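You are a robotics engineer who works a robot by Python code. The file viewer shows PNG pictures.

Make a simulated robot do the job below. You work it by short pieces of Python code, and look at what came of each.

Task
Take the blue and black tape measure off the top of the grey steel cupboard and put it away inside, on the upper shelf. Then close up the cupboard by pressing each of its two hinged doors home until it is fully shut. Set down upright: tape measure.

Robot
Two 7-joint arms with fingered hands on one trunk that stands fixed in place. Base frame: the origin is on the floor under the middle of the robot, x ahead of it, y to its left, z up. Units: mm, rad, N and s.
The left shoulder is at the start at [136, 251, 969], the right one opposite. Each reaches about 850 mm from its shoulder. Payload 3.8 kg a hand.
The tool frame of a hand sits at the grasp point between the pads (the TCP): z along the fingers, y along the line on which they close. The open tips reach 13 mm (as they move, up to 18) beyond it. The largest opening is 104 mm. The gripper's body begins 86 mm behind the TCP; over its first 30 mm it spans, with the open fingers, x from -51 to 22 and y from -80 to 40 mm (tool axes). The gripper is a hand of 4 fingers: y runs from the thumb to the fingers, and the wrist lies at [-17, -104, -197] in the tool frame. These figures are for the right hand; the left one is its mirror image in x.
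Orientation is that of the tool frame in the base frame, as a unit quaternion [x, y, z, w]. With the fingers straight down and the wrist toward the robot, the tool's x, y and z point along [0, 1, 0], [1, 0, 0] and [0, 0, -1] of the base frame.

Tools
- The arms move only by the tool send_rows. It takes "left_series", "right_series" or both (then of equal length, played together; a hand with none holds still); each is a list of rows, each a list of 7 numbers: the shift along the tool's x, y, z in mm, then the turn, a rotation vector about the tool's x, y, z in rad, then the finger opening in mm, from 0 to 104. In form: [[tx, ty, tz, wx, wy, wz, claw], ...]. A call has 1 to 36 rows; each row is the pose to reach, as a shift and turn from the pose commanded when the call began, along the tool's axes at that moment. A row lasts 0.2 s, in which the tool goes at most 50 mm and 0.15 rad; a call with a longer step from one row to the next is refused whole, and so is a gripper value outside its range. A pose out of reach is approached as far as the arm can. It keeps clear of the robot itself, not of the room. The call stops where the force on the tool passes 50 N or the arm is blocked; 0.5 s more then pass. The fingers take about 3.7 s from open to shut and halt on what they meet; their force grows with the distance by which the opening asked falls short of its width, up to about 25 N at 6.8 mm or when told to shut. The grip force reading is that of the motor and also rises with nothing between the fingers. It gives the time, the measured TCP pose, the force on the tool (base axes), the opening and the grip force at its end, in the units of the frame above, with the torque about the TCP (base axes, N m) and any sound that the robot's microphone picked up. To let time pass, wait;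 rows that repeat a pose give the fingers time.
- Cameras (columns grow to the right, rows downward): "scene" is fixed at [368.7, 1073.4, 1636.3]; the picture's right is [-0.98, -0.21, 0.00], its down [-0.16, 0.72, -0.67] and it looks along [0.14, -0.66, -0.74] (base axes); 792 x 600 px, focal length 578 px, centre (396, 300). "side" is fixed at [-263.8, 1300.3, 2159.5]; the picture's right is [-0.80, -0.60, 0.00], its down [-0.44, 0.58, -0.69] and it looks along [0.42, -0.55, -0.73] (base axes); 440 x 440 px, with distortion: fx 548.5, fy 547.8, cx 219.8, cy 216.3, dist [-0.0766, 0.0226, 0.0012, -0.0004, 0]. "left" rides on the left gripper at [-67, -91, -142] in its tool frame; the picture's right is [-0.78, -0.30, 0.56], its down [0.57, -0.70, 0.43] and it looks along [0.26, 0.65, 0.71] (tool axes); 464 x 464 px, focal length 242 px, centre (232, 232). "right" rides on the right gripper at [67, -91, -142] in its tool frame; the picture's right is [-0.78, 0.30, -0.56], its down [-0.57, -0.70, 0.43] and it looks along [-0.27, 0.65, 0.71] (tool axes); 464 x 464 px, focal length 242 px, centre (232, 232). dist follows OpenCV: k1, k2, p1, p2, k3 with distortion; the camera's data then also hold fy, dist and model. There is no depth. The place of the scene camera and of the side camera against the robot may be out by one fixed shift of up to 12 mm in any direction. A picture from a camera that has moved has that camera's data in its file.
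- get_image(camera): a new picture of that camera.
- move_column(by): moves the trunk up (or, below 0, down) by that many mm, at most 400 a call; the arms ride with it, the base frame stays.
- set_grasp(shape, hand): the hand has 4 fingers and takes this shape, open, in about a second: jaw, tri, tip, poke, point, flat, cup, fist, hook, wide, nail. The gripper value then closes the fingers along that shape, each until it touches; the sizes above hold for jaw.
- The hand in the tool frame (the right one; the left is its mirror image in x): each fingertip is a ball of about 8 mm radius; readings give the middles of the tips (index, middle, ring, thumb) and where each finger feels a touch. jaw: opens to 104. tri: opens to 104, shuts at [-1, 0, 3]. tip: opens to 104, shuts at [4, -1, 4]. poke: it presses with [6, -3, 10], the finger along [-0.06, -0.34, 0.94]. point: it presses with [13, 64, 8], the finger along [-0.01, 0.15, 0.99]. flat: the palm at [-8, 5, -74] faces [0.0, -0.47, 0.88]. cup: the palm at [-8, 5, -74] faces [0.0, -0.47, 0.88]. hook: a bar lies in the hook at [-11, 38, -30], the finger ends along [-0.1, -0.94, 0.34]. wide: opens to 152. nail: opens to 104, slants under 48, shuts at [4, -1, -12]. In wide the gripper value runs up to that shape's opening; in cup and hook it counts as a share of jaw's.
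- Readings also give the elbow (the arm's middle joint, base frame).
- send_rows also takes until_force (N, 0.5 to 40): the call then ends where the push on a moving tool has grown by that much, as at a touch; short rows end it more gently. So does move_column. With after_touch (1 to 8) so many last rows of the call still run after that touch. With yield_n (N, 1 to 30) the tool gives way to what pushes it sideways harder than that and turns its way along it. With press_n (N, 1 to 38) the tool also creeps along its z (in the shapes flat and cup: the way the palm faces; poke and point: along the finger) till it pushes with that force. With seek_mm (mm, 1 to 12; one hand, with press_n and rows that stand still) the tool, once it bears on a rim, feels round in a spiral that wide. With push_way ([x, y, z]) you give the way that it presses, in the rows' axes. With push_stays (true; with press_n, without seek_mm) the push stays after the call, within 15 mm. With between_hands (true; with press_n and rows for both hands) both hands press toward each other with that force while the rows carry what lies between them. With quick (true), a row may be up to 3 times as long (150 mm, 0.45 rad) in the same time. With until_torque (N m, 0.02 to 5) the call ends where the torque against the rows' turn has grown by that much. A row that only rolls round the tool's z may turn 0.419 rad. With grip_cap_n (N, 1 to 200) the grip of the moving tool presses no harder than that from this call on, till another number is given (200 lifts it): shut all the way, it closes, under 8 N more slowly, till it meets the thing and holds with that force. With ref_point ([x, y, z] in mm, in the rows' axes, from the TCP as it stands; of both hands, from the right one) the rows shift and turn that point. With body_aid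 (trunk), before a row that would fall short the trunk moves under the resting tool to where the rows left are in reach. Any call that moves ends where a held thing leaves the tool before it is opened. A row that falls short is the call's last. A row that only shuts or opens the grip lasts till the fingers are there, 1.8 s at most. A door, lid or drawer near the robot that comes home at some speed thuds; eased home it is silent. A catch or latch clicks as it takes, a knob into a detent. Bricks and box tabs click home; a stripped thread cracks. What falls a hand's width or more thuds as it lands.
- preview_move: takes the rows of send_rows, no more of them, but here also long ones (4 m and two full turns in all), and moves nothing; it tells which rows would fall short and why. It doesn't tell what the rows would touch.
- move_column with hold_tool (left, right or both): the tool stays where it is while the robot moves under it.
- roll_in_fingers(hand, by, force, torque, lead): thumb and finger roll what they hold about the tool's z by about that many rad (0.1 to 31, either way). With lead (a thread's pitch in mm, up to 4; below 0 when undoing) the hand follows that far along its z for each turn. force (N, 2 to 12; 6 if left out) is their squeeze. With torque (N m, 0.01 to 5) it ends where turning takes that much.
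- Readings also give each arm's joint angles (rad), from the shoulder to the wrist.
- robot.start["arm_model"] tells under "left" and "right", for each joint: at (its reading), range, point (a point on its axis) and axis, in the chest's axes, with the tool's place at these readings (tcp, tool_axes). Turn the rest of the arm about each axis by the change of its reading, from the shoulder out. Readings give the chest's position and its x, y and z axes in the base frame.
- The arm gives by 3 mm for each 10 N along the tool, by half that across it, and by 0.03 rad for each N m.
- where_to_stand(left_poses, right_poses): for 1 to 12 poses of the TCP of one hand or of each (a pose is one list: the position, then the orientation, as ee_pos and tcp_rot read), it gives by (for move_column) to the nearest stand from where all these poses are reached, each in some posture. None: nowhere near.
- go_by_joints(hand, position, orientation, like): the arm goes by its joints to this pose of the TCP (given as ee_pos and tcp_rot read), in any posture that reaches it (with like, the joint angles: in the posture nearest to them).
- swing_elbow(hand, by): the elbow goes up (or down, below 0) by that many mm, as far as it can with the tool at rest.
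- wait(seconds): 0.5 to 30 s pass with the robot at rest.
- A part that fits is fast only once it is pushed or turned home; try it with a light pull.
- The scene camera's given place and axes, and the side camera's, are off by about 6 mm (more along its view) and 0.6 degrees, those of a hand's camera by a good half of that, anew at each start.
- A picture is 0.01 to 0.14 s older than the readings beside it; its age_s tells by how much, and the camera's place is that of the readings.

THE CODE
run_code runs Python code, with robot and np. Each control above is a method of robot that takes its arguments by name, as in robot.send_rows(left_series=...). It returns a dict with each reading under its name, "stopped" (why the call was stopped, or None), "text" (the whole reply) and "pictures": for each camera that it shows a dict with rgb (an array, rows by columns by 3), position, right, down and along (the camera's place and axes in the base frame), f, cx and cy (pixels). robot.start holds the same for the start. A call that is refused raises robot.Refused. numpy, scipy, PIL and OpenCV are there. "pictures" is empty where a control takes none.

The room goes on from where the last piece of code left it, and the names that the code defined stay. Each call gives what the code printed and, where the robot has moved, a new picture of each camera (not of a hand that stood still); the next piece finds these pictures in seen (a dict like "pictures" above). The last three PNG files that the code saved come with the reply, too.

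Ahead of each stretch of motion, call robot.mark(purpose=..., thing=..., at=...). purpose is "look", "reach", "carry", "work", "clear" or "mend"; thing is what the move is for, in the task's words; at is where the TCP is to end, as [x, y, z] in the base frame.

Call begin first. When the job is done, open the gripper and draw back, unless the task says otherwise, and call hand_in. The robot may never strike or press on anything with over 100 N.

Request:
begin()

```text
The code runs in /workdir/runs/start0.
time: 0.0
left_ee_pos: [427.4, 433.8, 1139.6]
left_tcp_rot: [0.707, 0.707, -0.001, -0.001]
left_wrist_force: [-0.4, 0.5, -0.2]
left_moment: [0.01, -0.01, -0.01]
left_gripper_width: 103.7
left_grip_force: 0.2
left_shape: jaw
left_fingertips: [[-12.8, 58.3, 2.9], [10.8, 59.7, 4.3], [34.8, 60.1, 0.2], [-0.8, -59.7, 0.9]]
left_joint angles: [2.915, 1.25, -1.466, 1.684, 1.756, -2.016, 0.483]
left_elbow: [199.8, 546.8, 1081.7]
right_ee_pos: [363.2, 41.3, 1154.1]
right_tcp_rot: [0.706, 0.708, 0.0, -0.001]
right_wrist_force: [-0.1, 0.3, -1.0]
right_moment: [0.0, -0.01, 0.02]
right_gripper_width: 104.0
right_grip_force: 0.1
right_shape: jaw
right_fingertips: [[11.7, 59.2, 3.6], [-11.5, 59.2, 3.8], [-34.8, 59.1, 0.1], [-0.1, -60.6, 0.6]]
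right_joint angles: [2.805, 0.061, -1.133, 1.548, 1.861, -2.012, 1.614]
right_elbow: [323.6, -244.4, 1234.1]
trunk travel left (down, up): [-125.0, 631.0]
chest position: [121.0, 1.4, 973.2]
chest axes: [[0.9496, -0.0001, -0.3135], [-0.0004, 1.0, -0.0016], [0.3135, 0.0016, 0.9496]]
at 0 s; pictures: scene, right, left, side
```

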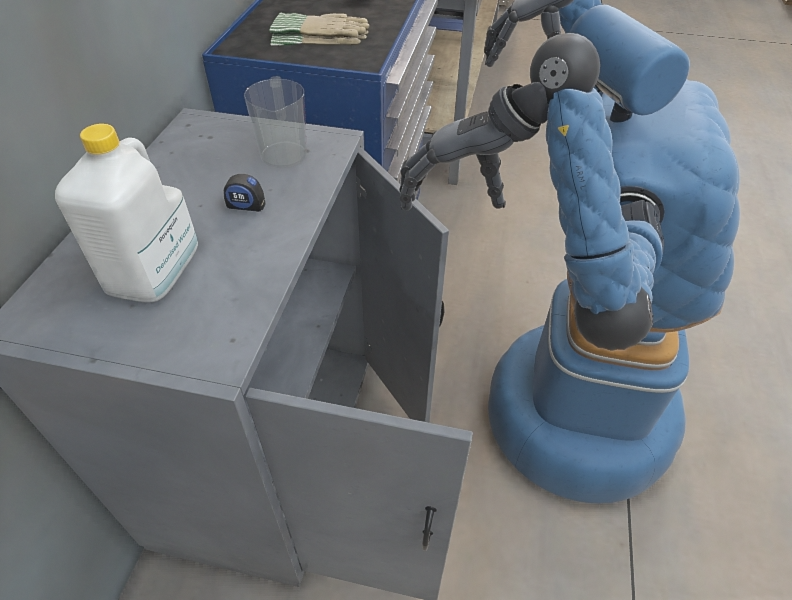

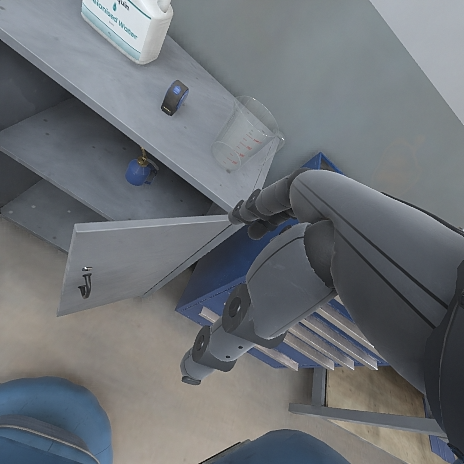

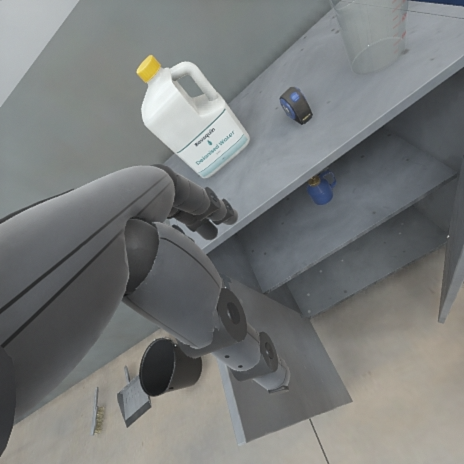

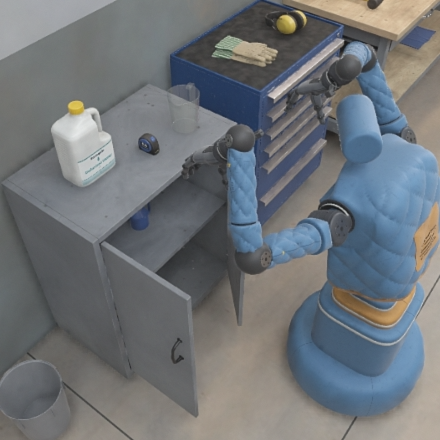

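```python
import json
from PIL import Image
S=robot.start
print(S.keys())
print(json.dumps(S['arm_model'],default=lambda o:np.array(o).tolist()))
P0=S['pictures']
for k,p in P0.items():
    print(k,{a:(np.round(b,4).tolist() if a!='rgb' and not isinstance(b,str) else (b.shape if a=='rgb' else b)) for a,b in p.items()})
def crop(p,box,s,name):
    im=Image.fromarray(np.asarray(p['rgb']).astype(np.uint8)).crop(box)
    im=im.resize((im.width*s,im.height*s),Image.BICUBIC); im.save(name)
crop(P0['scene'],(0,0,792,600),2,'a.png')
crop(P0['left'],(0,0,464,464),3,'b.png')
crop(P0['right'],(0,0,464,464),3,'c.png')
```

```text
dict_keys(['stopped', 'text', 'time', 'left_ee_pos', 'left_tcp_rot', 'left_wrist_force', 'left_moment', 'left_gripper_width', 'left_grip_force', 'left_shape', 'left_fingertips', 'left_joint angles', 'left_elbow', 'right_ee_pos', 'right_tcp_rot', 'right_wrist_force', 'right_moment', 'right_gripper_width', 'right_grip_force', 'right_shape', 'right_fingertips', 'right_joint angles', 'right_elbow', 'trunk travel left (down, up)', 'chest position', 'chest axes', 'pictures', 'arm_model'])
{"left": {"at": [2.914, 1.24913, -1.46573, 1.68477, 1.75615, -2.01655, 0.48346], "range": [[-1.15192, 2.96706], [-0.40143, 2.56563], [-2.56563, 2.56563], [0.03491, 2.51327], [-2.86234, 2.86234], [-2.00713, 2.00713], [-3.00197, 3.00197]], "point": [[15.8, 180.1, 0.3], [15.8, 249.1, 0.4], [22.6, 340.9, 30.4], [41.4, 545.5, 128.2], [53.2, 532.2, 226.3], [73.1, 446.9, 408.7], [118.4, 447.0, 377.5]], "axis": [[0.0005, -1.0, -0.0015], [-0.9751, -0.0008, 0.2217], [-0.0696, -0.9483, -0.3097], [0.9918, -0.0325, -0.1235], [-0.0984, 0.4215, -0.9015], [-0.2628, -0.8847, -0.385], [-0.8236, -0.0022, 0.5672]], "slides": [false, false, false, false, false, false, false], "tcp": [234.4, 430.6,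 255.3], "tool_axes": [[-0.001, 1.0, 0.0024], [0.9486, 0.0002, 0.3164], [0.3164, 0.0026, -0.9486]]}, "right": {"at": [2.80492, 0.06196, -1.13237, 1.54881, 1.86, -2.01306, 1.61373], "range": [[-1.15192, 2.96706], [-0.40143, 2.56563], [-2.56563, 2.56563], [0.03491, 2.51327], [-2.86234, 2.86234], [-2.00713, 2.00713], [-3.00197, 3.00197]], "point": [[16.0, -183.1, -0.2], [16.1, -252.2, -0.3], [47.6, -258.3, 90.9], [109.8, -245.8, 309.5], [83.9, -162.4, 357.6], [7.8, 20.1, 400.8], [53.1, 20.3, 369.6]], "axis": [[0.0005, -1.0, -0.0015], [0.9452, 0.0009, -0.3266], [0.326, -0.0631, 0.9433], [-0.8642, -0.4245, 0.2702], [-0.3761, 0.9016, 0.2136], [0.5668, 0.0415, 0.8228], [0.8234, 0.0033, -0.5674]], "slides": [false, false, false, false, false, false, false], "tcp": [169.0, 37.7, 247.4], "tool_axes": [[-0.0019, 1.0, 0.003], [0.9487, 0.0009, 0.3161], [0.3161, 0.0034, -0.9487]]}}
scene {'position': [368.7, 1073.4, 1636.3], 'right': [-0.9775, -0.2109, 0.0], 'down': [-0.1559, 0.7223, -0.6738], 'along': [0.1421, -0.6586, -0.7389], 'f': 578.4, 'cx': 396.0, 'cy': 300.0, 'age_s': 0.125, 'rgb': (600, 792, 3)}
right {'position': [272.2, 107.5, 1295.8], 'right': [0.2976, -0.7765, 0.5554], 'down': [-0.7014, -0.5725, -0.4246], 'along': [0.6477, -0.2633, -0.7151], 'f': 241.6, 'cx': 232.0, 'cy': 232.0, 'age_s': 0.022, 'rgb': (464, 464, 3)}
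left {'position': [337.1, 367.8, 1281.8], 'right': [-0.2969, -0.7758, -0.5568], 'down': [-0.7028, 0.5723, -0.4225], 'along': [0.6464, 0.2658, -0.7151], 'f': 241.6, 'cx': 232.0, 'cy': 232.0, 'age_s': 0.025, 'rgb': (464, 464, 3)}
side {'position': [-263.8, 1300.3, 2159.5], 'right': [-0.7965, -0.6046, 0.0], 'down': [-0.4396, 0.5791, -0.6866], 'along': [0.4151, -0.5469, -0.727], 'f': 548.5, 'cx': 219.8, 'cy': 216.3, 'fy': 547.8, 'dist': [-0.0766, 0.0226, 0.0012, -0.0004, 0.0], 'model': 'radial', 'age_s': 0.085, 'rgb': (440, 440, 3)}
at 0 s; pictures: a.png, b.png, c.png
```

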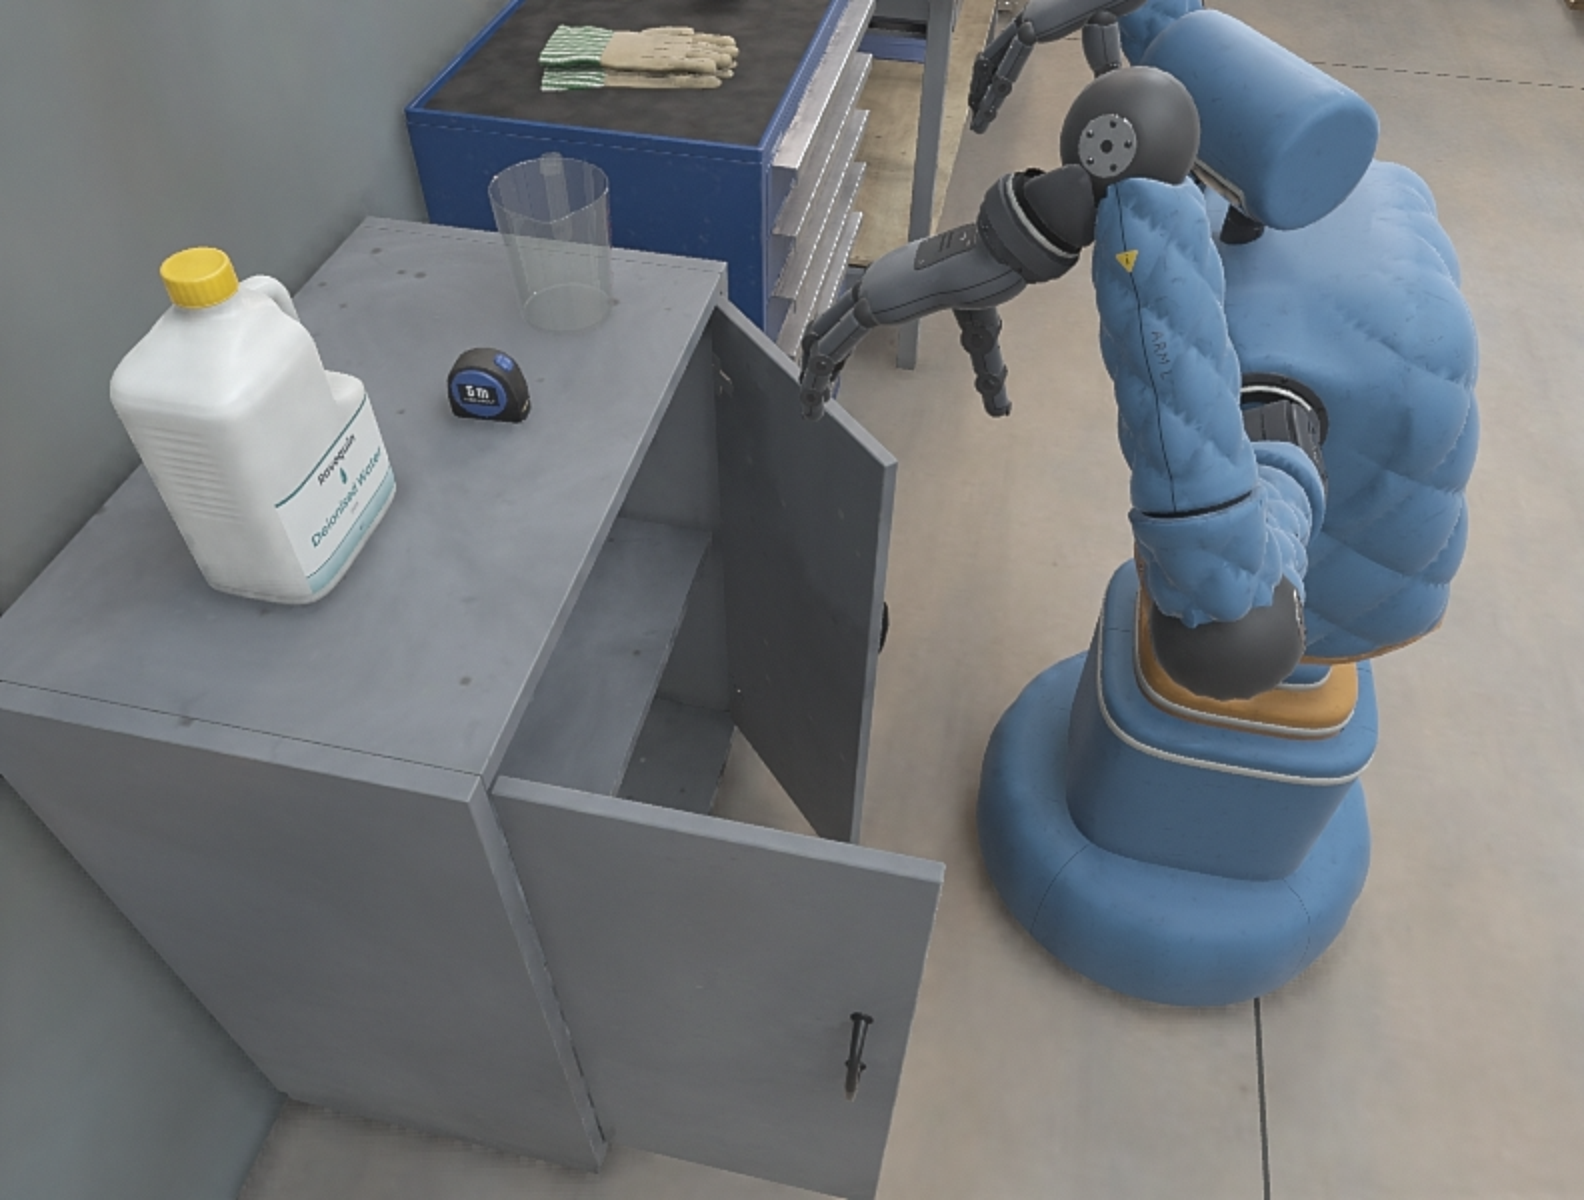

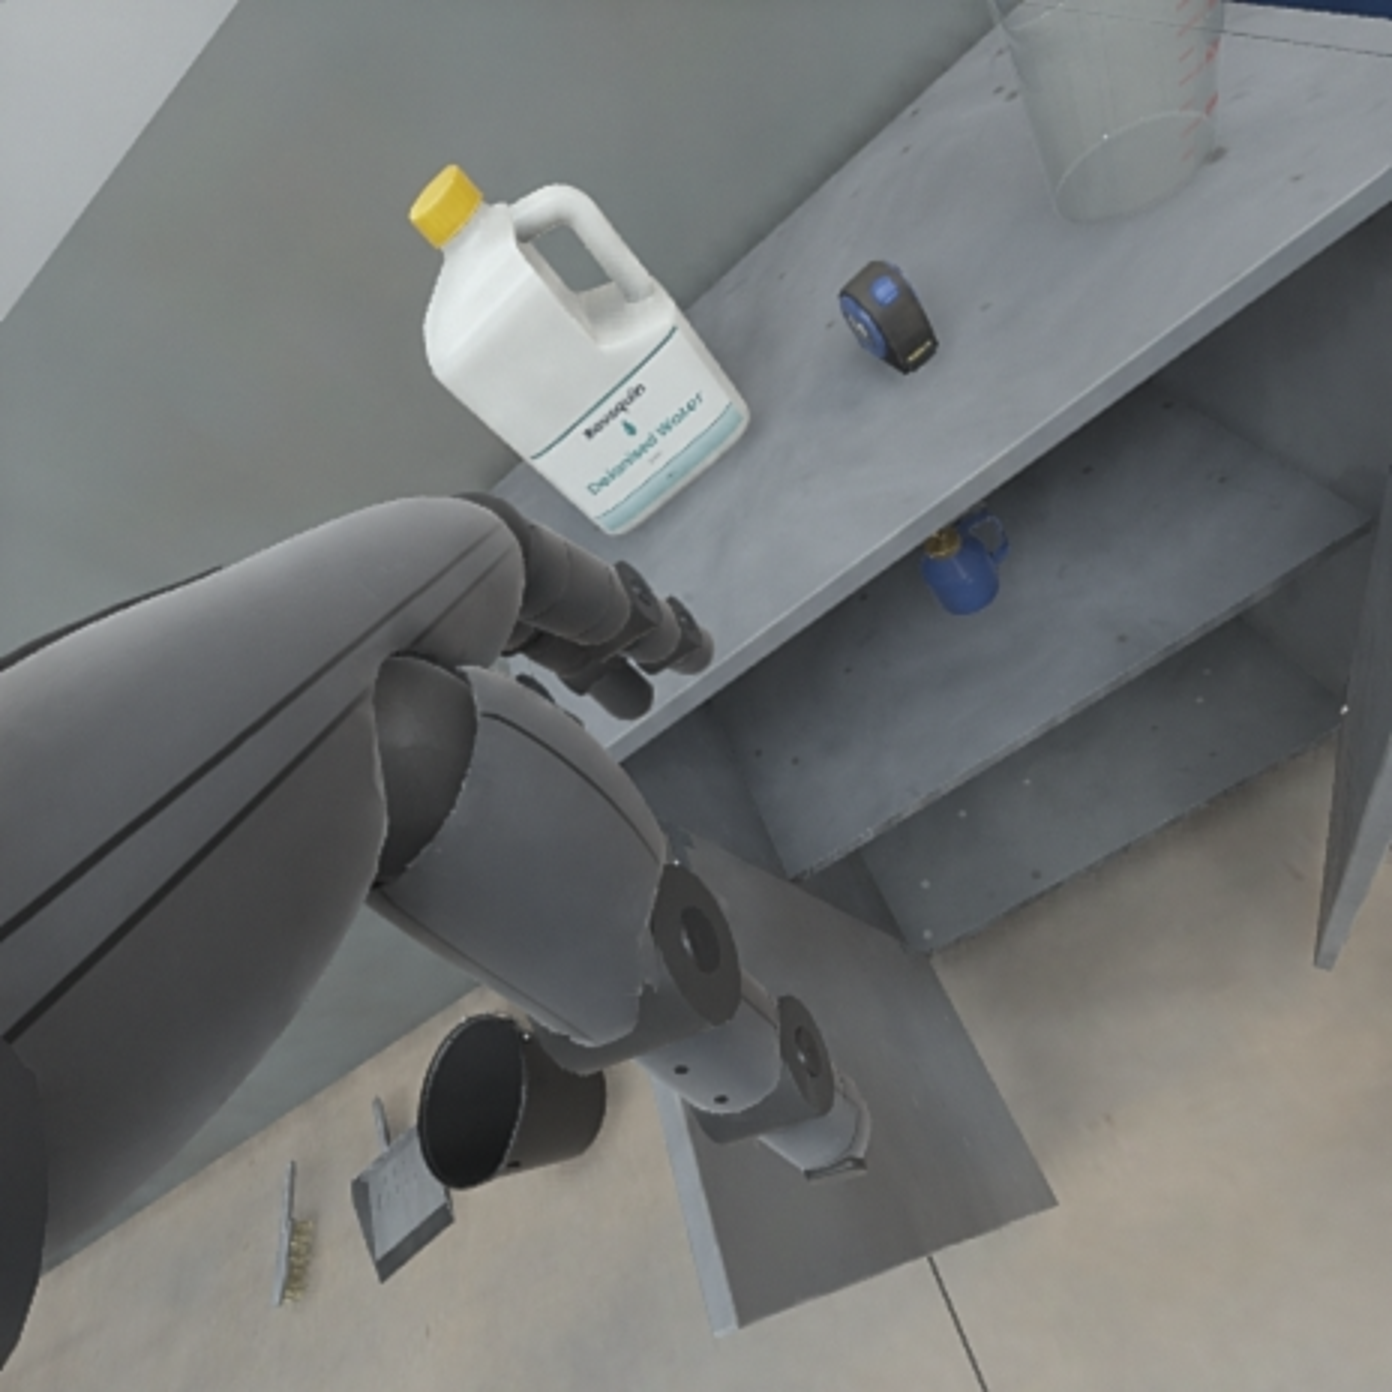

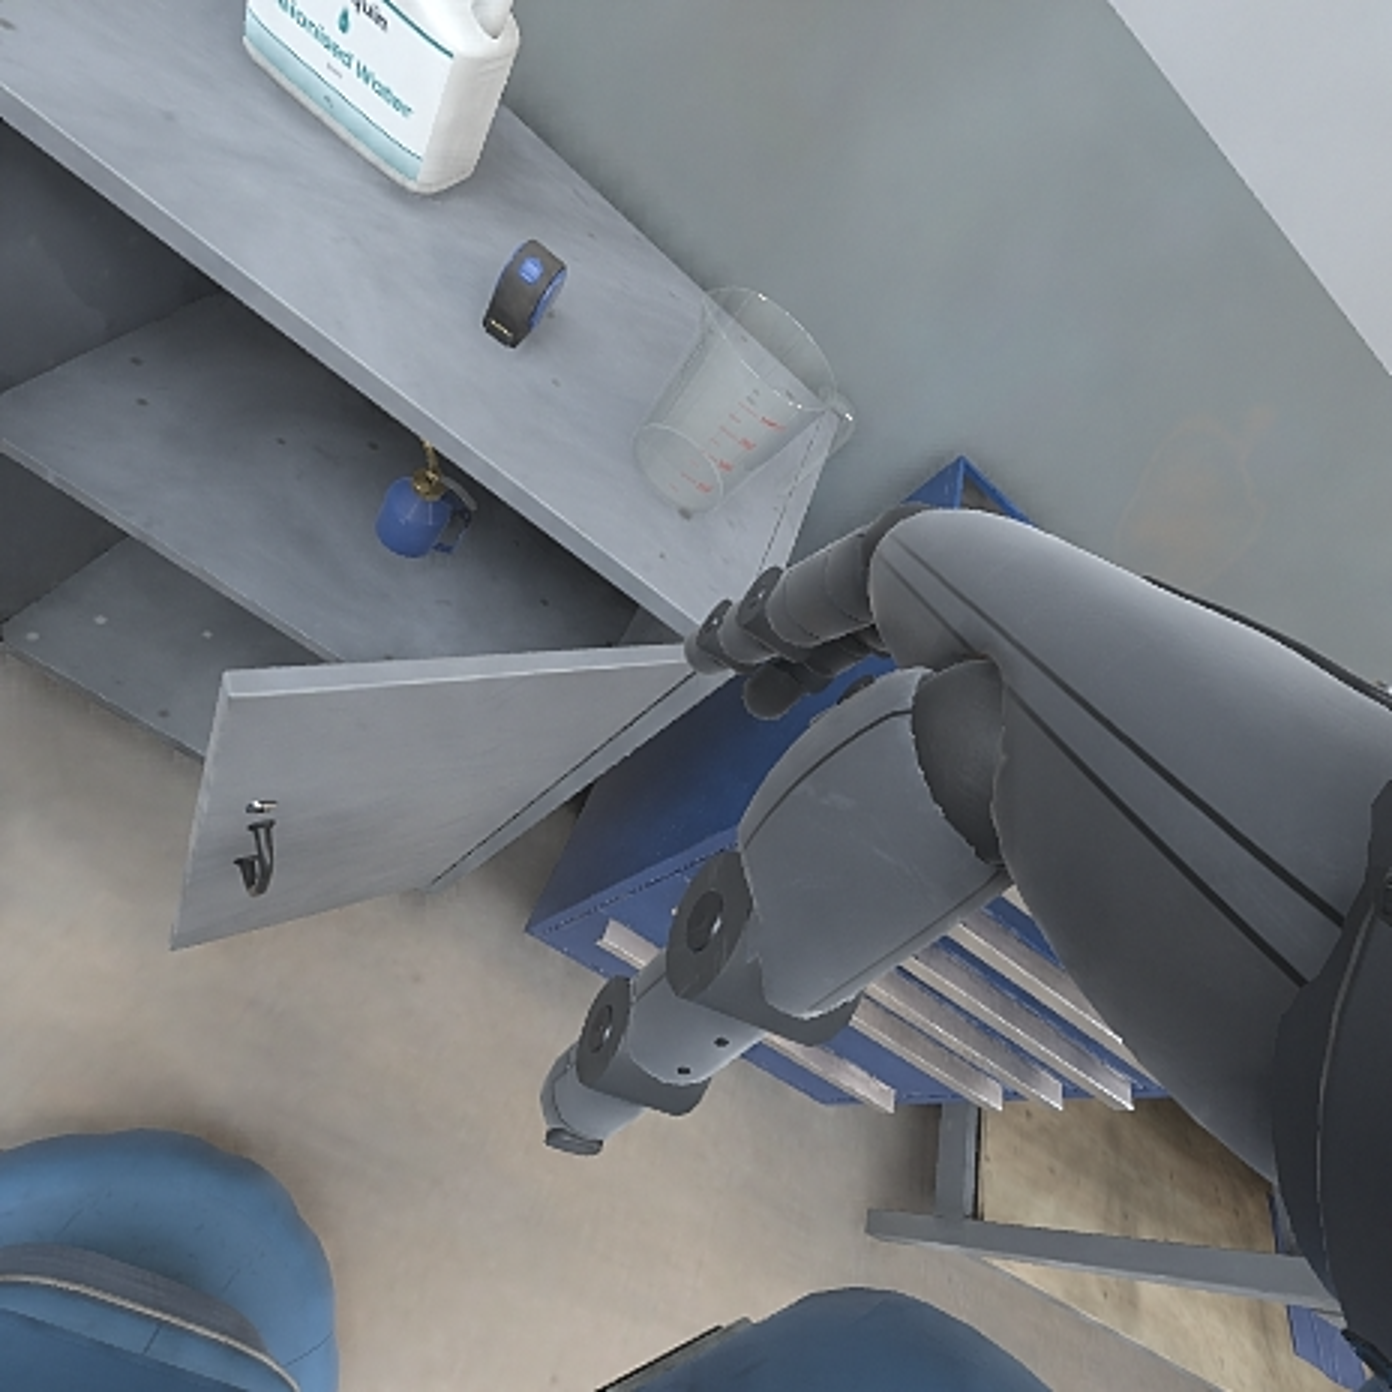

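```python
crop(P0['side'],(0,60,300,440),4,'a.png')
ims=[]
for k,c in (('scene',(244,192)),('left',(296,105)),('right',(175,98)),('side',(149,143))):
    im=Image.fromarray(P0[k]['rgb']).crop((c[0]-30,c[1]-30,c[0]+30,c[1]+30)).resize((600,600),Image.BICUBIC); ims.append(im)
W=Image.new('RGB',(1200,1200))
for i,im in enumerate(ims): W.paste(im,((i%2)*600,(i//2)*600))
W.save('b.png')
```

```text
at 0 s; pictures: a.png, b.png
```

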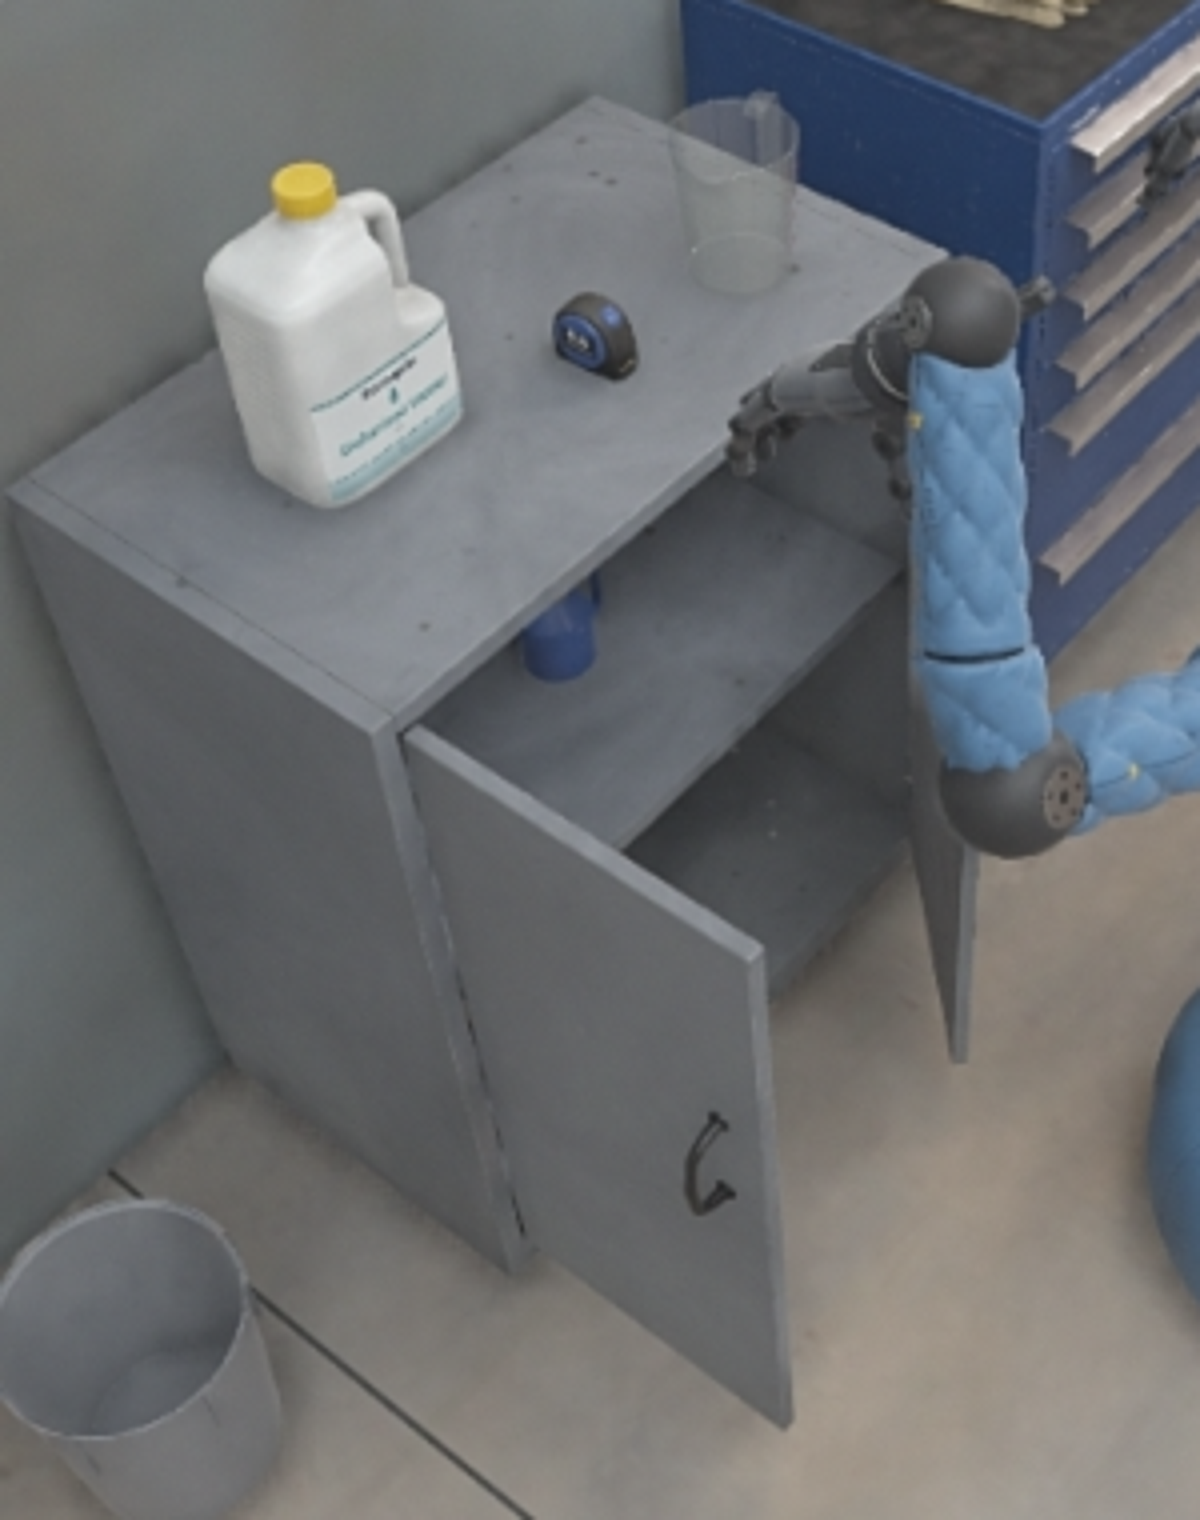

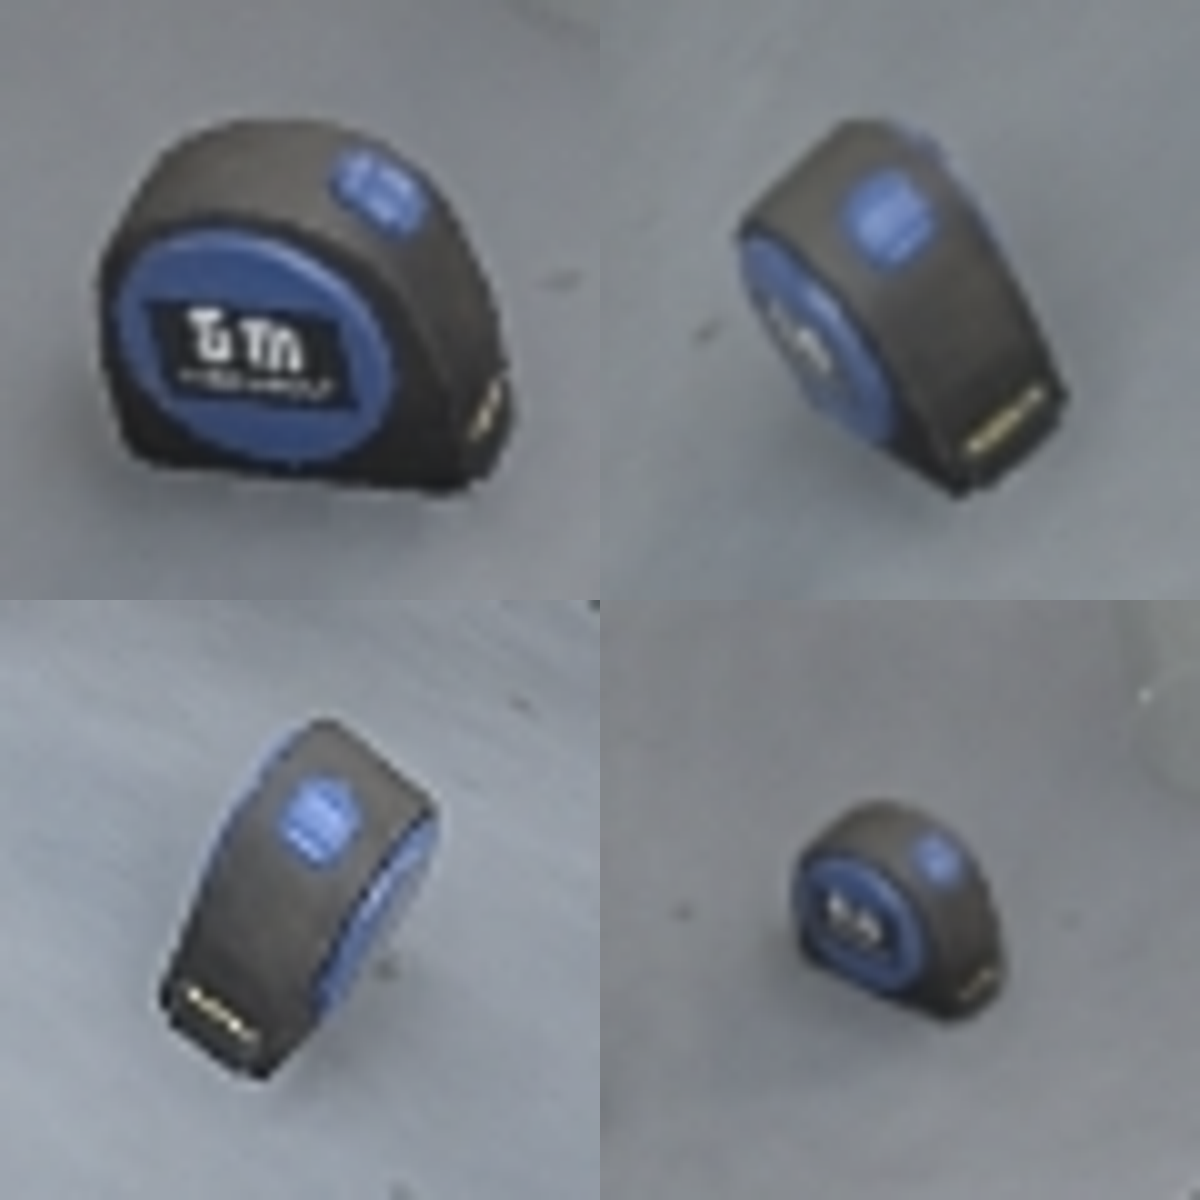

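```python
import cv2
from scipy.spatial.transform import Rotation as Rot
from scipy.optimize import least_squares
np.set_printoptions(precision=3,suppress=True,linewidth=160)
def camR(p): return np.array([p['right'],p['down'],p['along']],float)
def proj(p,X):
    X=np.atleast_2d(np.asarray(X,float)); c=(X-np.array(p['position']))@camR(p).T
    x=c[:,0]/c[:,2]; y=c[:,1]/c[:,2]
    if 'dist' in p:
        k1,k2,p1,p2,k3=p['dist']; r=x*x+y*y; g=1+k1*r+k2*r*r
        x,y=x*g+2*p1*x*y+p2*(r+2*x*x), y*g+p1*(r+2*y*y)+2*p2*x*y
    return np.c_[x*p['f']+p['cx'],y*p.get('fy',p['f'])+p['cy']]
def ray(p,uv):
    if 'dist' in p:
        K=np.array([[p['f'],0,p['cx']],[0,p['fy'],p['cy']],[0,0,1]])
        x,y=cv2.undistortPoints(np.array([[uv]],float),K,np.array(p['dist']))[0,0]
    else: x,y=(uv[0]-p['cx'])/p['f'],(uv[1]-p['cy'])/p['f']
    d=camR(p).T@np.array([x,y,1]); return np.array(p['position'],float),d/np.linalg.norm(d)
def onz(p,uv,z,ax=2):
    o,d=ray(p,uv); return o+d*(z-o[ax])/d[ax]
def tri(obs):
    A=np.zeros((3,3));b=np.zeros(3)
    for p,uv in obs:
        o,d=ray(p,uv);M=np.eye(3)-np.outer(d,d);A+=M;b+=M@o
    X=np.linalg.solve(A,b)
    return X,[np.round(proj(p,X)[0]-uv,1).tolist() for p,uv in obs]
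sc=lambda u,v:('scene',(u/2,v/2)); le=lambda u,v:('left',(u/3,v/3)); ri=lambda u,v:('right',(u/3,v/3)); si=lambda u,v:('side',(u/4,60+v/4))
pts={
'button':[('scene',(214+38.0,162+19.0)),('left',(266+29.0,75+21.7)),('right',(145+31.8,68+22.1)),('side',(119+33.7,113+26.0))],
'hook':[('scene',(214+48.7,162+41.2)),('left',(266+40.6,75+42.0)),('right',(145+22.1,68+41.5)),('side',(119+37.8,113+38.6))],
'spotA':[sc(465,680),si(424,626),ri(8,24)],
'spotJug':[sc(613,301),si(795,268),le(1216,155),ri(686,514)],
'topFL':[sc(470,800),si(375,735)],
'topBR':[sc(367,216),si(593,95)],
'botFL':[sc(598,1172),si(513,1274)],
'Ldoor_top_out':[sc(940,883),si(750,963),le(715,1336)],
'Ldoor_top_in':[sc(944,865),si(765,948),le(738,1329)],
'Ldoor_bot_in':[si(795,1420),le(1057,1204)],
'Rdoor_top_out':[sc(897,462),ri(228,697)],
'Rdoor_top_in':[sc(885,464),ri(224,671)],
'Rdoor_bot_out':[si(967,1061),ri(174,950),le(1332,968)],
'shelfspot':[sc(637,652),si(739,681)],
'shelfR':[sc(712,535),si(900,566),le(1372,517)],
'shelfspot2':[le(758,753),ri(136,360)],
'shelfspot3':[le(796,761),ri(142,402)],
'shelfspot4':[le(1088,470),ri(544,602),si(650,530)],
'botspot':[le(963,814),ri(207,634)],
'botspot2':[le(926,884),ri(100,620)],
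'oilcap':[le(942,545),ri(428,485)],
'cap':[sc(197,265),si(303,180),le(435,193)],
}
for n,o in pts.items():
    print(n,*tri([(P0[k],uv) for k,uv in o]))
```

```text
button [826.478 243.097 967.434] [[1.6, 3.7], [-2.8, 1.0], [2.1, 0.4], [1.0, -1.3]]
hook [814.564 241.831 916.359] [[1.5, 3.2], [-2.8, 0.9], [1.7, 0.6], [0.9, -1.4]]
spotA [741.84  569.754 905.89 ] [[1.7, 3.9], [0.1, -1.6], [1.1, -0.4]]
spotJug [791.287  35.411 907.916] [[1.9, 2.9], [0.8, -1.0], [-4.0, 0.7], [1.4, 0.3]]
topFL [710.303 657.607 877.187] [[-0.2, 3.4], [0.7, -1.5]]
topBR [1109.557  -30.695  939.362] [[1.6, 1.7], [-0.6, -1.1]]
botFL [730.118 652.799 -56.421] [[0.1, -0.2], [-0.1, 0.1]]
Ldoor_top_out [346.88  646.031 872.359] [[2.5, 2.2], [0.1, -0.9], [-0.4, -2.6]]
Ldoor_top_in [345.868 630.845 873.514] [[2.5, 1.9], [0.1, -0.7], [-0.4, -2.7]]
Ldoor_bot_in [344.253 633.032  67.449] [[0.5, 0.1], [-0.4, -0.4]]
Rdoor_top_out [449.472 198.79  881.405] [[0.8, 0.5], [1.0, -0.7]]
Rdoor_top_in [459.686 208.62  884.863] [[1.0, 0.6], [1.3, -0.9]]
Rdoor_bot_out [449.681 196.363  73.427] [[0.5, -0.5], [0.1, 1.3], [-2.6, -0.3]]
shelfspot [765.855 181.076 480.1  ] [[0.3, 2.0], [0.3, -1.3]]
shelfR [730.136 -57.59  474.239] [[-0.1, 1.0], [1.6, -0.4], [-2.4, -0.4]]
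shelfspot2 [882.67  603.019 515.816] [[-0.1, -0.2], [-0.2, 0.2]]
shelfspot3 [840.736 562.258 513.419] [[-0.1, -0.3], [-0.3, 0.2]]
shelfspot4 [974.344  76.486 487.759] [[-2.4, 0.6], [0.6, 0.8], [1.0, -0.2]]
botspot [836.036 453.418 119.347] [[-0.1, -0.4], [-0.4, 0.3]]
botspot2 [769.316 563.186 116.003] [[-0.1, -0.3], [-0.3, 0.2]]
oilcap [908.438 271.371 610.289] [[-0.2, -0.4], [-0.3, 0.3]]
cap [ 946.067  441.505 1174.558] [[0.4, 5.4], [0.9, -2.2], [-0.9, -0.2]]
at 0 s; pictures: none, as the robot has not moved
```

```python
def mont(items,name,n=2,sz=600):
    W=Image.new('RGB',(n*sz,((len(items)+n-1)//n)*sz))
    for i,(p,c,r) in enumerate(items):
        W.paste(Image.fromarray(p['rgb']).crop((c[0]-r,c[1]-r,c[0]+r,c[1]+r)).resize((sz,sz),Image.BICUBIC),((i%n)*sz,(i//n)*sz))
    W.save(name)
def TR(s,h): return np.array(s[h+'_ee_pos']),Rot.from_quat(s[h+'_tcp_rot'])
for h in ('left','right'):
    p,R=TR(S,h); tips=p+R.apply(S[h+'_fingertips'])
    for k in ('scene','side',h): print(h,k,proj(P0[k],tips).round(1).tolist())
mont([(P0['scene'],(410,195),25),(P0['scene'],(495,195),25),(P0['scene'],(495,50),25),(P0['side'],(190,170),25),(P0['left'],(220,220),25),(P0['right'],(245,220),25),(P0['left'],(275,380),25),(P0['right'],(195,370),25),(P0['side'],(295,100),25)],'a.png',3,500)
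```

```text
left scene [[412.5, 191.7], [408.2, 202.6], [404.4, 211.0], [495.7, 206.7]]
left side [[196.5, 167.7], [190.8, 172.4], [185.1, 175.9], [227.7, 187.0]]
left left [[226.9, 217.8], [207.6, 232.6], [185.5, 245.1], [266.5, 364.1]]
right scene [[486.6, 67.3], [487.9, 61.6], [489.5, 53.9], [555.0, 69.1]]
right side [[286.4, 110.2], [290.3, 106.8], [294.4, 102.4], [322.0, 121.7]]
right right [[238.9, 218.0], [258.2, 232.9], [279.4, 245.6], [200.1, 366.1]]
at 0 s; pictures: a.png
```

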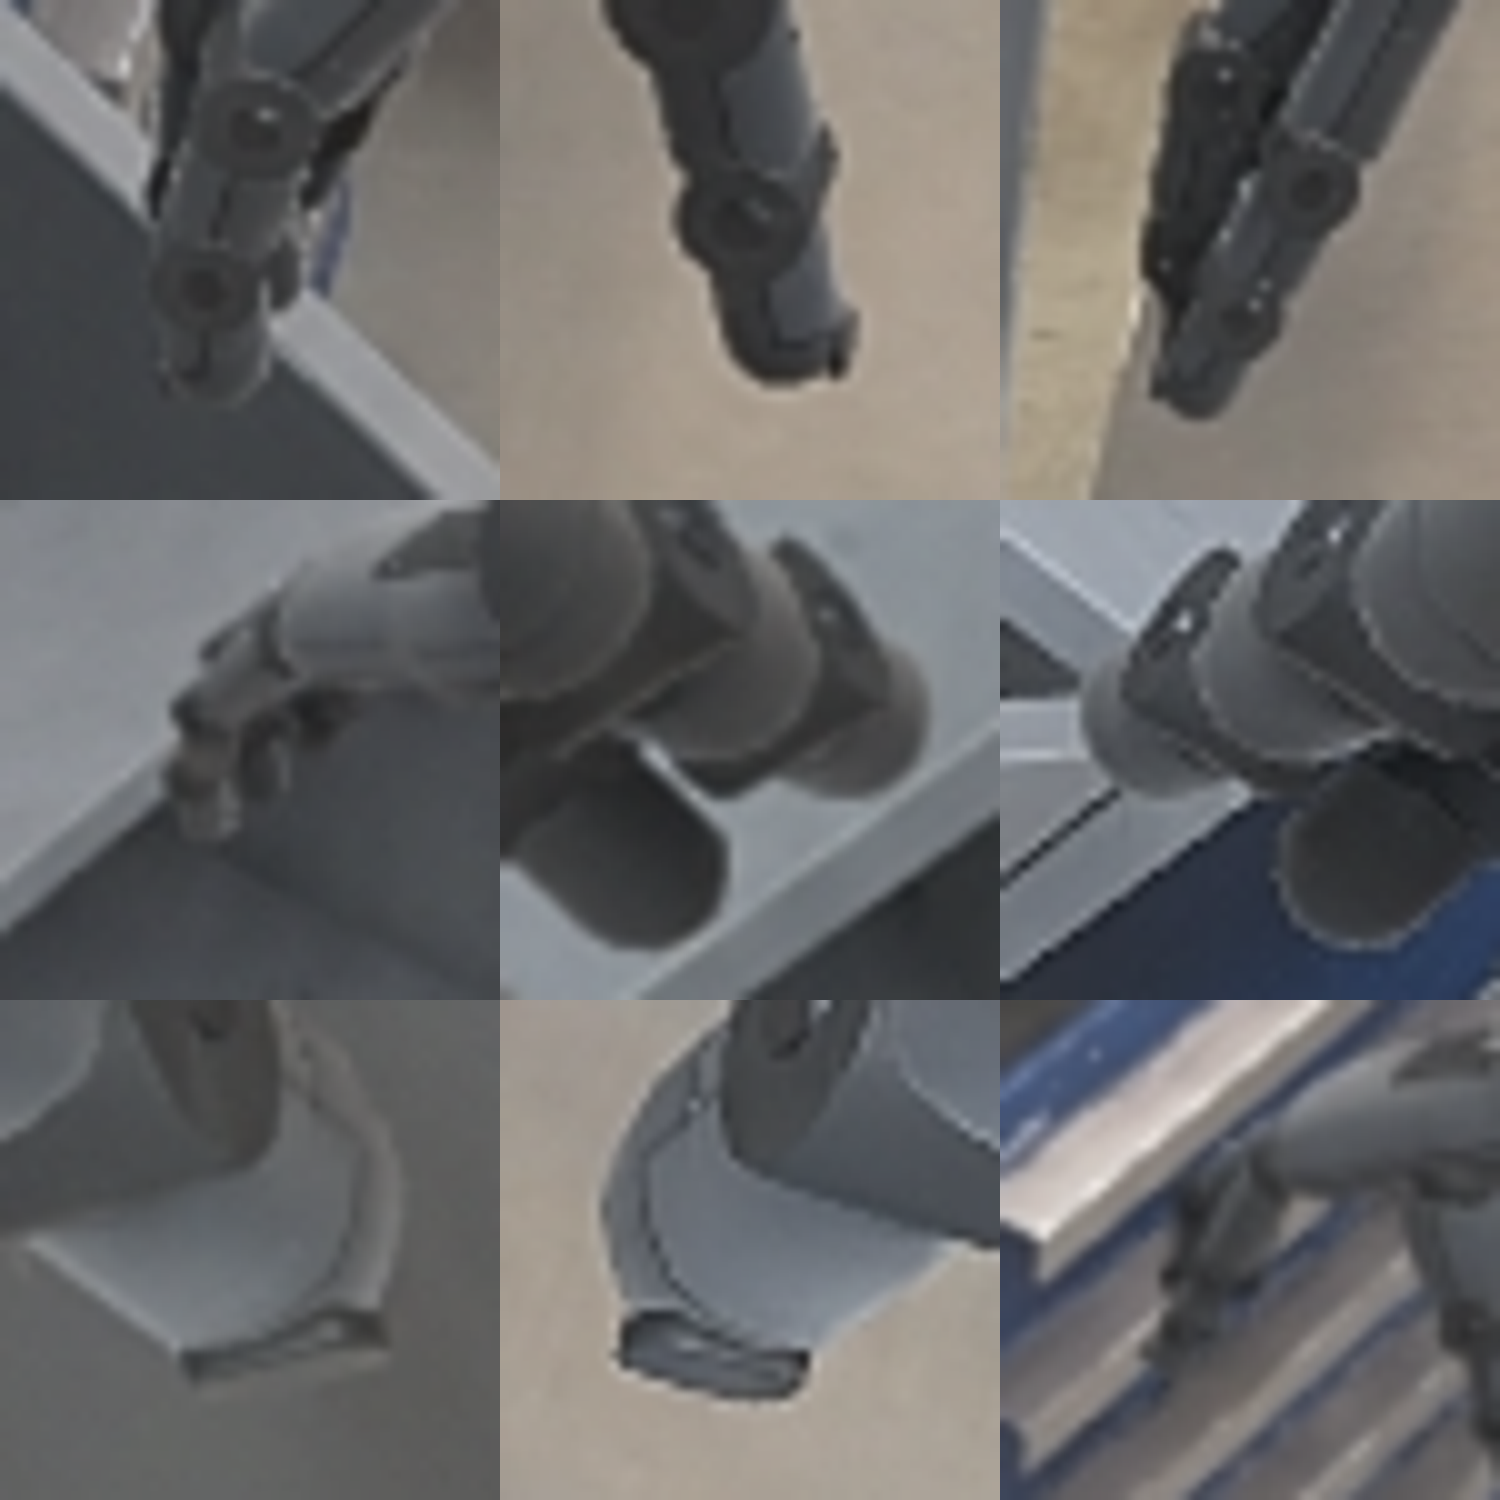

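```python
pl,Rl=TR(S,'left'); pr,Rr=TR(S,'right')
tl=pl+Rl.apply([[-12,59,3],[11,60,4],[35,60,0],[0,-60,1]]); tr=pr+Rr.apply([[12,59,3],[-11,60,4],[-35,60,0],[0,-60,1]])
known=[('scene',tl[2],(406.5,205.5)),('scene',tl[3],(498.2,203)),('scene',tr[0],(489.7,63.3)),('side',tl[2],(186,176.3)),('side',tr[0],(288.3,110.3)),
('left',tl[0],(229.5,216.5)),('left',tl[1],(209.4,231.5)),('right',tr[0],(236.3,216.3)),('right',tr[1],(256.2,231.5))]
pts.pop('cap',None)
pts['spotB']=[sc(401,411),si(509,337),le(831,324),ri(581,253)] 
pts['spotC']=[sc(186,720),si(181,582)]
pts['spotD']=[sc(376,251),si(581,141)]
pts['spotE']=[sc(540,380),le(987,305),ri(528,382)]
pts['spotF']=[sc(322,285),si(514,199),le(906,149)]
for n in ('spotB','spotE','spotF'): print(n,*tri([(P0[k],uv) for k,uv in pts[n]]))
cams=['scene','side','left','right']
def adj(p,v):
    q=dict(p); R=Rot.from_rotvec(v[3:6]/1000); q['position']=np.array(p['position'])+v[:3]
    for a in ('right','down','along'): q[a]=R.apply(p[a])
    return q
pts['spotB']=pts['spotB'][:3]
names=list(pts)
X0=np.array([tri([(P0[k],uv) for k,uv in pts[n]])[0] for n in names])
# cupboard: xf, yaw, ztop, zshelf, xshelf
edges_top=[sc(484,773),sc(727,264),si(392,716),ri(0,88),ri(700,617),le(1392,172),le(612,743)]
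def res(v):
    C={k:adj(P0[k],v[6*i:6*i+6]) for i,k in enumerate(cams)}
    sh=v[24:27]; xf,yaw,zt,zs=v[27:31]; X=dict(zip(names,v[31:].reshape(-1,3)))
    r=[]
    for i,k in enumerate(cams):
        if i<2: r+=list((v[6*i:6*i+3]-sh)/5)+list(v[6*i+3:6*i+6]/7)
        else: r+=list(v[6*i:6*i+3]/2.5)+list(v[6*i+3:6*i+6]/4.5)
    r+=list(sh/5)
    for n in names:
        for k,uv in pts[n]: r+=list((proj(C[k],X[n])[0]-uv)/0.6)
    for k,x,uv in known: r+=list((proj(C[k],x)[0]-uv)/1.0)
    for n in ('spotA','spotB','spotC','spotD','spotE','spotF','spotJug','topFL','topBR'): r.append((X[n][2]-zt)/0.5)
    for n in ('shelfspot','shelfspot2','shelfspot3','shelfspot4','shelfR'): r.append((X[n][2]-zs)/0.5)
    r.append(X['botFL'][2]/3)
    r+=list((X['botFL'][:2]-X['topFL'][:2])/2)
    r+=list((X['Ldoor_bot_in'][:2]-X['Ldoor_top_in'][:2])/1)+list((X['Rdoor_bot_out'][:2]-X['Rdoor_top_out'][:2])/1)
    r.append((X['Ldoor_top_in'][2]-X['Rdoor_top_in'][2])/1)
    return np.array(r)
v0=np.r_[np.zeros(27),700,0,905,500,X0.ravel()]
o=least_squares(res,v0,loss='soft_l1'); v=o.x
C={k:adj(P0[k],v[6*i:6*i+6]) for i,k in enumerate(cams)}; CV={k:v[6*i:6*i+6] for i,k in enumerate(cams)}
print(CV,v[24:31])
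X=dict(zip(names,v[31:].reshape(-1,3)))
for n in names: print(n,X[n].round(0),[np.round(proj(C[k],X[n])[0]-uv,1).tolist() for k,uv in pts[n]])
zt,zs=v[29:31]
for k,uv in edges_top: print(k,onz(C[k],uv,zt))
for k,uv in [le(793,879),le(1372,517),ri(0,438),ri(340,660),sc(615,795),si(625,848)]: print('shelf',k,onz(C[k],uv,zs))
```

```text
spotB [948.586 257.033 908.402] [[-1.6, -0.2], [0.3, -4.4], [-2.1, -4.0], [-8.1, 6.3]]
spotE [807.564 194.993 912.676] [[6.1, 4.1], [-4.5, 3.7], [6.9, -1.6]]
spotF [1105.322   92.738  900.146] [[5.7, 11.3], [-0.4, -4.3], [-1.4, -3.6]]
{'scene': array([ 5.086,  1.767, -6.555, -0.46 , 13.395,  5.761]), 'side': array([ 8.283,  0.691,  2.305,  0.721,  2.745, -2.739]), 'left': array([ 5.145,  4.218, -3.986,  1.507, -0.611,  3.544]), 'right': array([ 1.944, -2.512, -0.341, -1.452,  3.291, -1.402])} [   4.633    0.817   -0.988  967.065 -137.845  898.936  479.961]
button [831. 244. 961.] [[-0.0, -0.0], [0.1, 0.3], [0.3, -0.2], [0.2, -0.1]]
hook [818. 243. 910.] [[-0.2, -0.3], [0.1, 0.5], [-0.1, 0.0], [0.1, -0.2]]
spotA [744. 570. 899.] [[-0.3, 0.0], [0.3, 0.0], [-0.2, 0.4]]
spotJug [798.  34. 899.] [[0.2, 0.2], [-0.3, 0.1], [-0.1, -0.2], [0.0, 0.1]]
topFL [695. 673. 899.] [[-0.1, -0.1], [-0.4, -0.4]]
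topBR [1145.  -69.  899.] [[-0.1, -0.0], [0.2, 0.1]]
botFL [700. 673.   2.] [[0.3, -0.1], [0.1, 1.2]]
Ldoor_top_out [348. 648. 873.] [[0.1, 0.1], [0.0, -0.1], [-0.0, -0.1]]
Ldoor_top_in [347. 634. 875.] [[0.2, -0.1], [-0.2, 0.1], [-0.3, 0.0]]
Ldoor_bot_in [347. 634.  69.] [[-0.1, -0.3], [0.7, -0.2]]
Rdoor_top_out [452. 197. 872.] [[-0.1, -0.1], [0.1, 0.1]]
Rdoor_top_in [462. 208. 875.] [[0.1, 0.4], [0.2, 0.0]]
Rdoor_bot_out [452. 197.  67.] [[-0.1, -0.1], [-0.4, -0.0], [-0.0, 0.1]]
shelfspot [760. 187. 480.] [[-0.2, -0.0], [0.4, 0.2]]
shelfR [726. -46. 480.] [[-0.9, -1.3], [0.7, 0.4], [-0.0, 0.7]]
shelfspot2 [910. 620. 480.] [[0.1, -0.1], [-0.1, -0.1]]
shelfspot3 [864. 576. 480.] [[0.2, -0.2], [-0.2, -0.1]]
shelfspot4 [980.  76. 480.] [[-0.0, -0.2], [0.0, -0.1], [0.1, 0.3]]
botspot [866. 466.  55.] [[-0.0, -0.1], [-0.1, 0.1]]
botspot2 [795. 581.  54.] [[0.0, 0.0], [0.0, -0.0]]
oilcap [940. 275. 575.] [[-0.1, -0.1], [-0.1, 0.1]]
spotB [942. 267. 899.] [[-0.0, -0.0], [0.1, -0.3], [-0.0, 0.2]]
spotC [937. 655. 899.] [[-0.1, -0.0], [0.2, 0.1]]
spotD [1099.    0.  899.] [[0.0, -0.1], [-0.0, 0.1]]
spotE [825. 187. 899.] [[0.2, -0.0], [-0.3, 0.6], [9.3, 0.1]]
spotF [1115.   94.  899.] [[1.2, 4.1], [-2.5, -4.8], [-0.4, -6.4]]
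scene [694.516 648.816 898.936]
scene [694.928 -69.722 898.936]
side [696.927 652.109 898.936]
right [693.627 529.448 898.936]
right [703.601 -18.017 898.936]
left [692.256  15.88  898.936]
left [697.207 593.693 898.936]
shelf left [724.15  647.609 479.961]
shelf left [727.443 -48.186 479.961]
shelf right [725.469 611.709 479.961]
shelf right [723.137 226.519 479.961]
shelf scene [718.887 398.713 479.961]
shelf side [712.194 419.511 479.961]
at 0 s; pictures: none, as the robot has not moved
```

```python
for k,uv in [('scene',(214+13.5,162+46.2)),('scene',(214+45.5,162+49.3)),('left',(266+36.0,75+49.7)),('left',(266+46.8,75+40.5)),('right',(145+16.3,68+41.0)),('right',(145+26.2,68+48.0)),('side',(119+20.3,113+36)),('side',(119+35,113+42.3))]:
    print(k,onz(C[k],uv,zt))
def T(o): return tri([(C[k],uv) for k,uv in o])
print('disc',T([('scene',(214+25.5,162+34.5)),('side',(119+25.7,113+32.3)),('left',(266+20.5,75+34.5))]))
print('jug base',[onz(C[k],uv,zt).round() for k,uv in [sc(567,308),si(740,264),le(1133,166),ri(679,467),sc(524,305),sc(610,310)]])
print('jug rim',T([sc(548,190),si(735,140),ri(770,348)]))
print('bottle',[onz(C[k],uv,zt).round() for k,uv in [sc(315,603),sc(397,495),sc(212,590),le(748,425),le(615,535),ri(425,193),ri(470,178),ri(246,50)]])
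print('L hinge',[onz(C[k],uv,874).round() for k,uv in [sc(493,793),sc(501,776),si(404,735),si(417,724)]])
print('R hinge',[onz(C[k],uv,874).round() for k,uv in [sc(716,301),sc(727,298),ri(685,645),ri(685,660)]])
print('L handle',[onz(C[k],uv,648,1).round() for k,uv in [sc(861,1018),sc(855,1066),si(716,1120),si(724,1192)]])
print('oil',[onz(C[k],uv,zs).round() for k,uv in [le(968,590),ri(405,530),si(560,655),si(560,682),le(975,613),ri(395,553)]])
mont([(P0['scene'],(250,395),30),(P0['scene'],(360,160),40),(P0['scene'],(460,445),30),(P0['right'],(85,255),50)],'a.png')
```

```text
scene [886.319 262.01  898.936]
scene [821.367 256.398 898.936]
left [822.977 257.01  898.936]
left [824.297 227.829 898.936]
right [820.382 255.966 898.936]
right [824.247 229.082 898.936]
side [887.701 261.396 898.936]
side [822.241 255.645 898.936]
disc (array([851.961, 266.035, 936.932]), [[-0.1, -0.0], [0.1, -0.1], [-0.0, 0.1]])
jug base [array([843.,  58., 899.]), array([843.,  59., 899.]), array([845.,  58., 899.]), array([846.,  61., 899.]), array([891.,  64., 899.]), array([796.,  51., 899.])]
jug rim (array([ 838.984,   64.813, 1041.479]), [[1.2, 0.3], [-0.7, 0.1], [0.7, 0.0]])
bottle [array([900., 521., 899.]), array([892., 381., 899.]), array([992., 527., 899.]), array([906., 372., 899.]), array([909., 528., 899.]), array([915., 370., 899.]), array([984., 365., 899.]), array([902., 525., 899.])]
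L hinge [array([692., 650., 874.]), array([692., 634., 874.]), array([694., 647., 874.]), array([694., 633., 874.])]
R hinge [array([698., -30., 874.]), array([688., -39., 874.]), array([692., -24., 874.]), array([678., -30., 874.])]
L handle [array([391., 648., 607.]), array([390., 648., 492.]), array([398., 648., 606.]), array([398., 648., 489.])]
oil [array([933., 274., 480.]), array([938., 277., 480.]), array([934., 271., 480.]), array([908., 299., 480.]), array([898., 286., 480.]), array([897., 265., 480.])]
at 0 s; pictures: a.png
```

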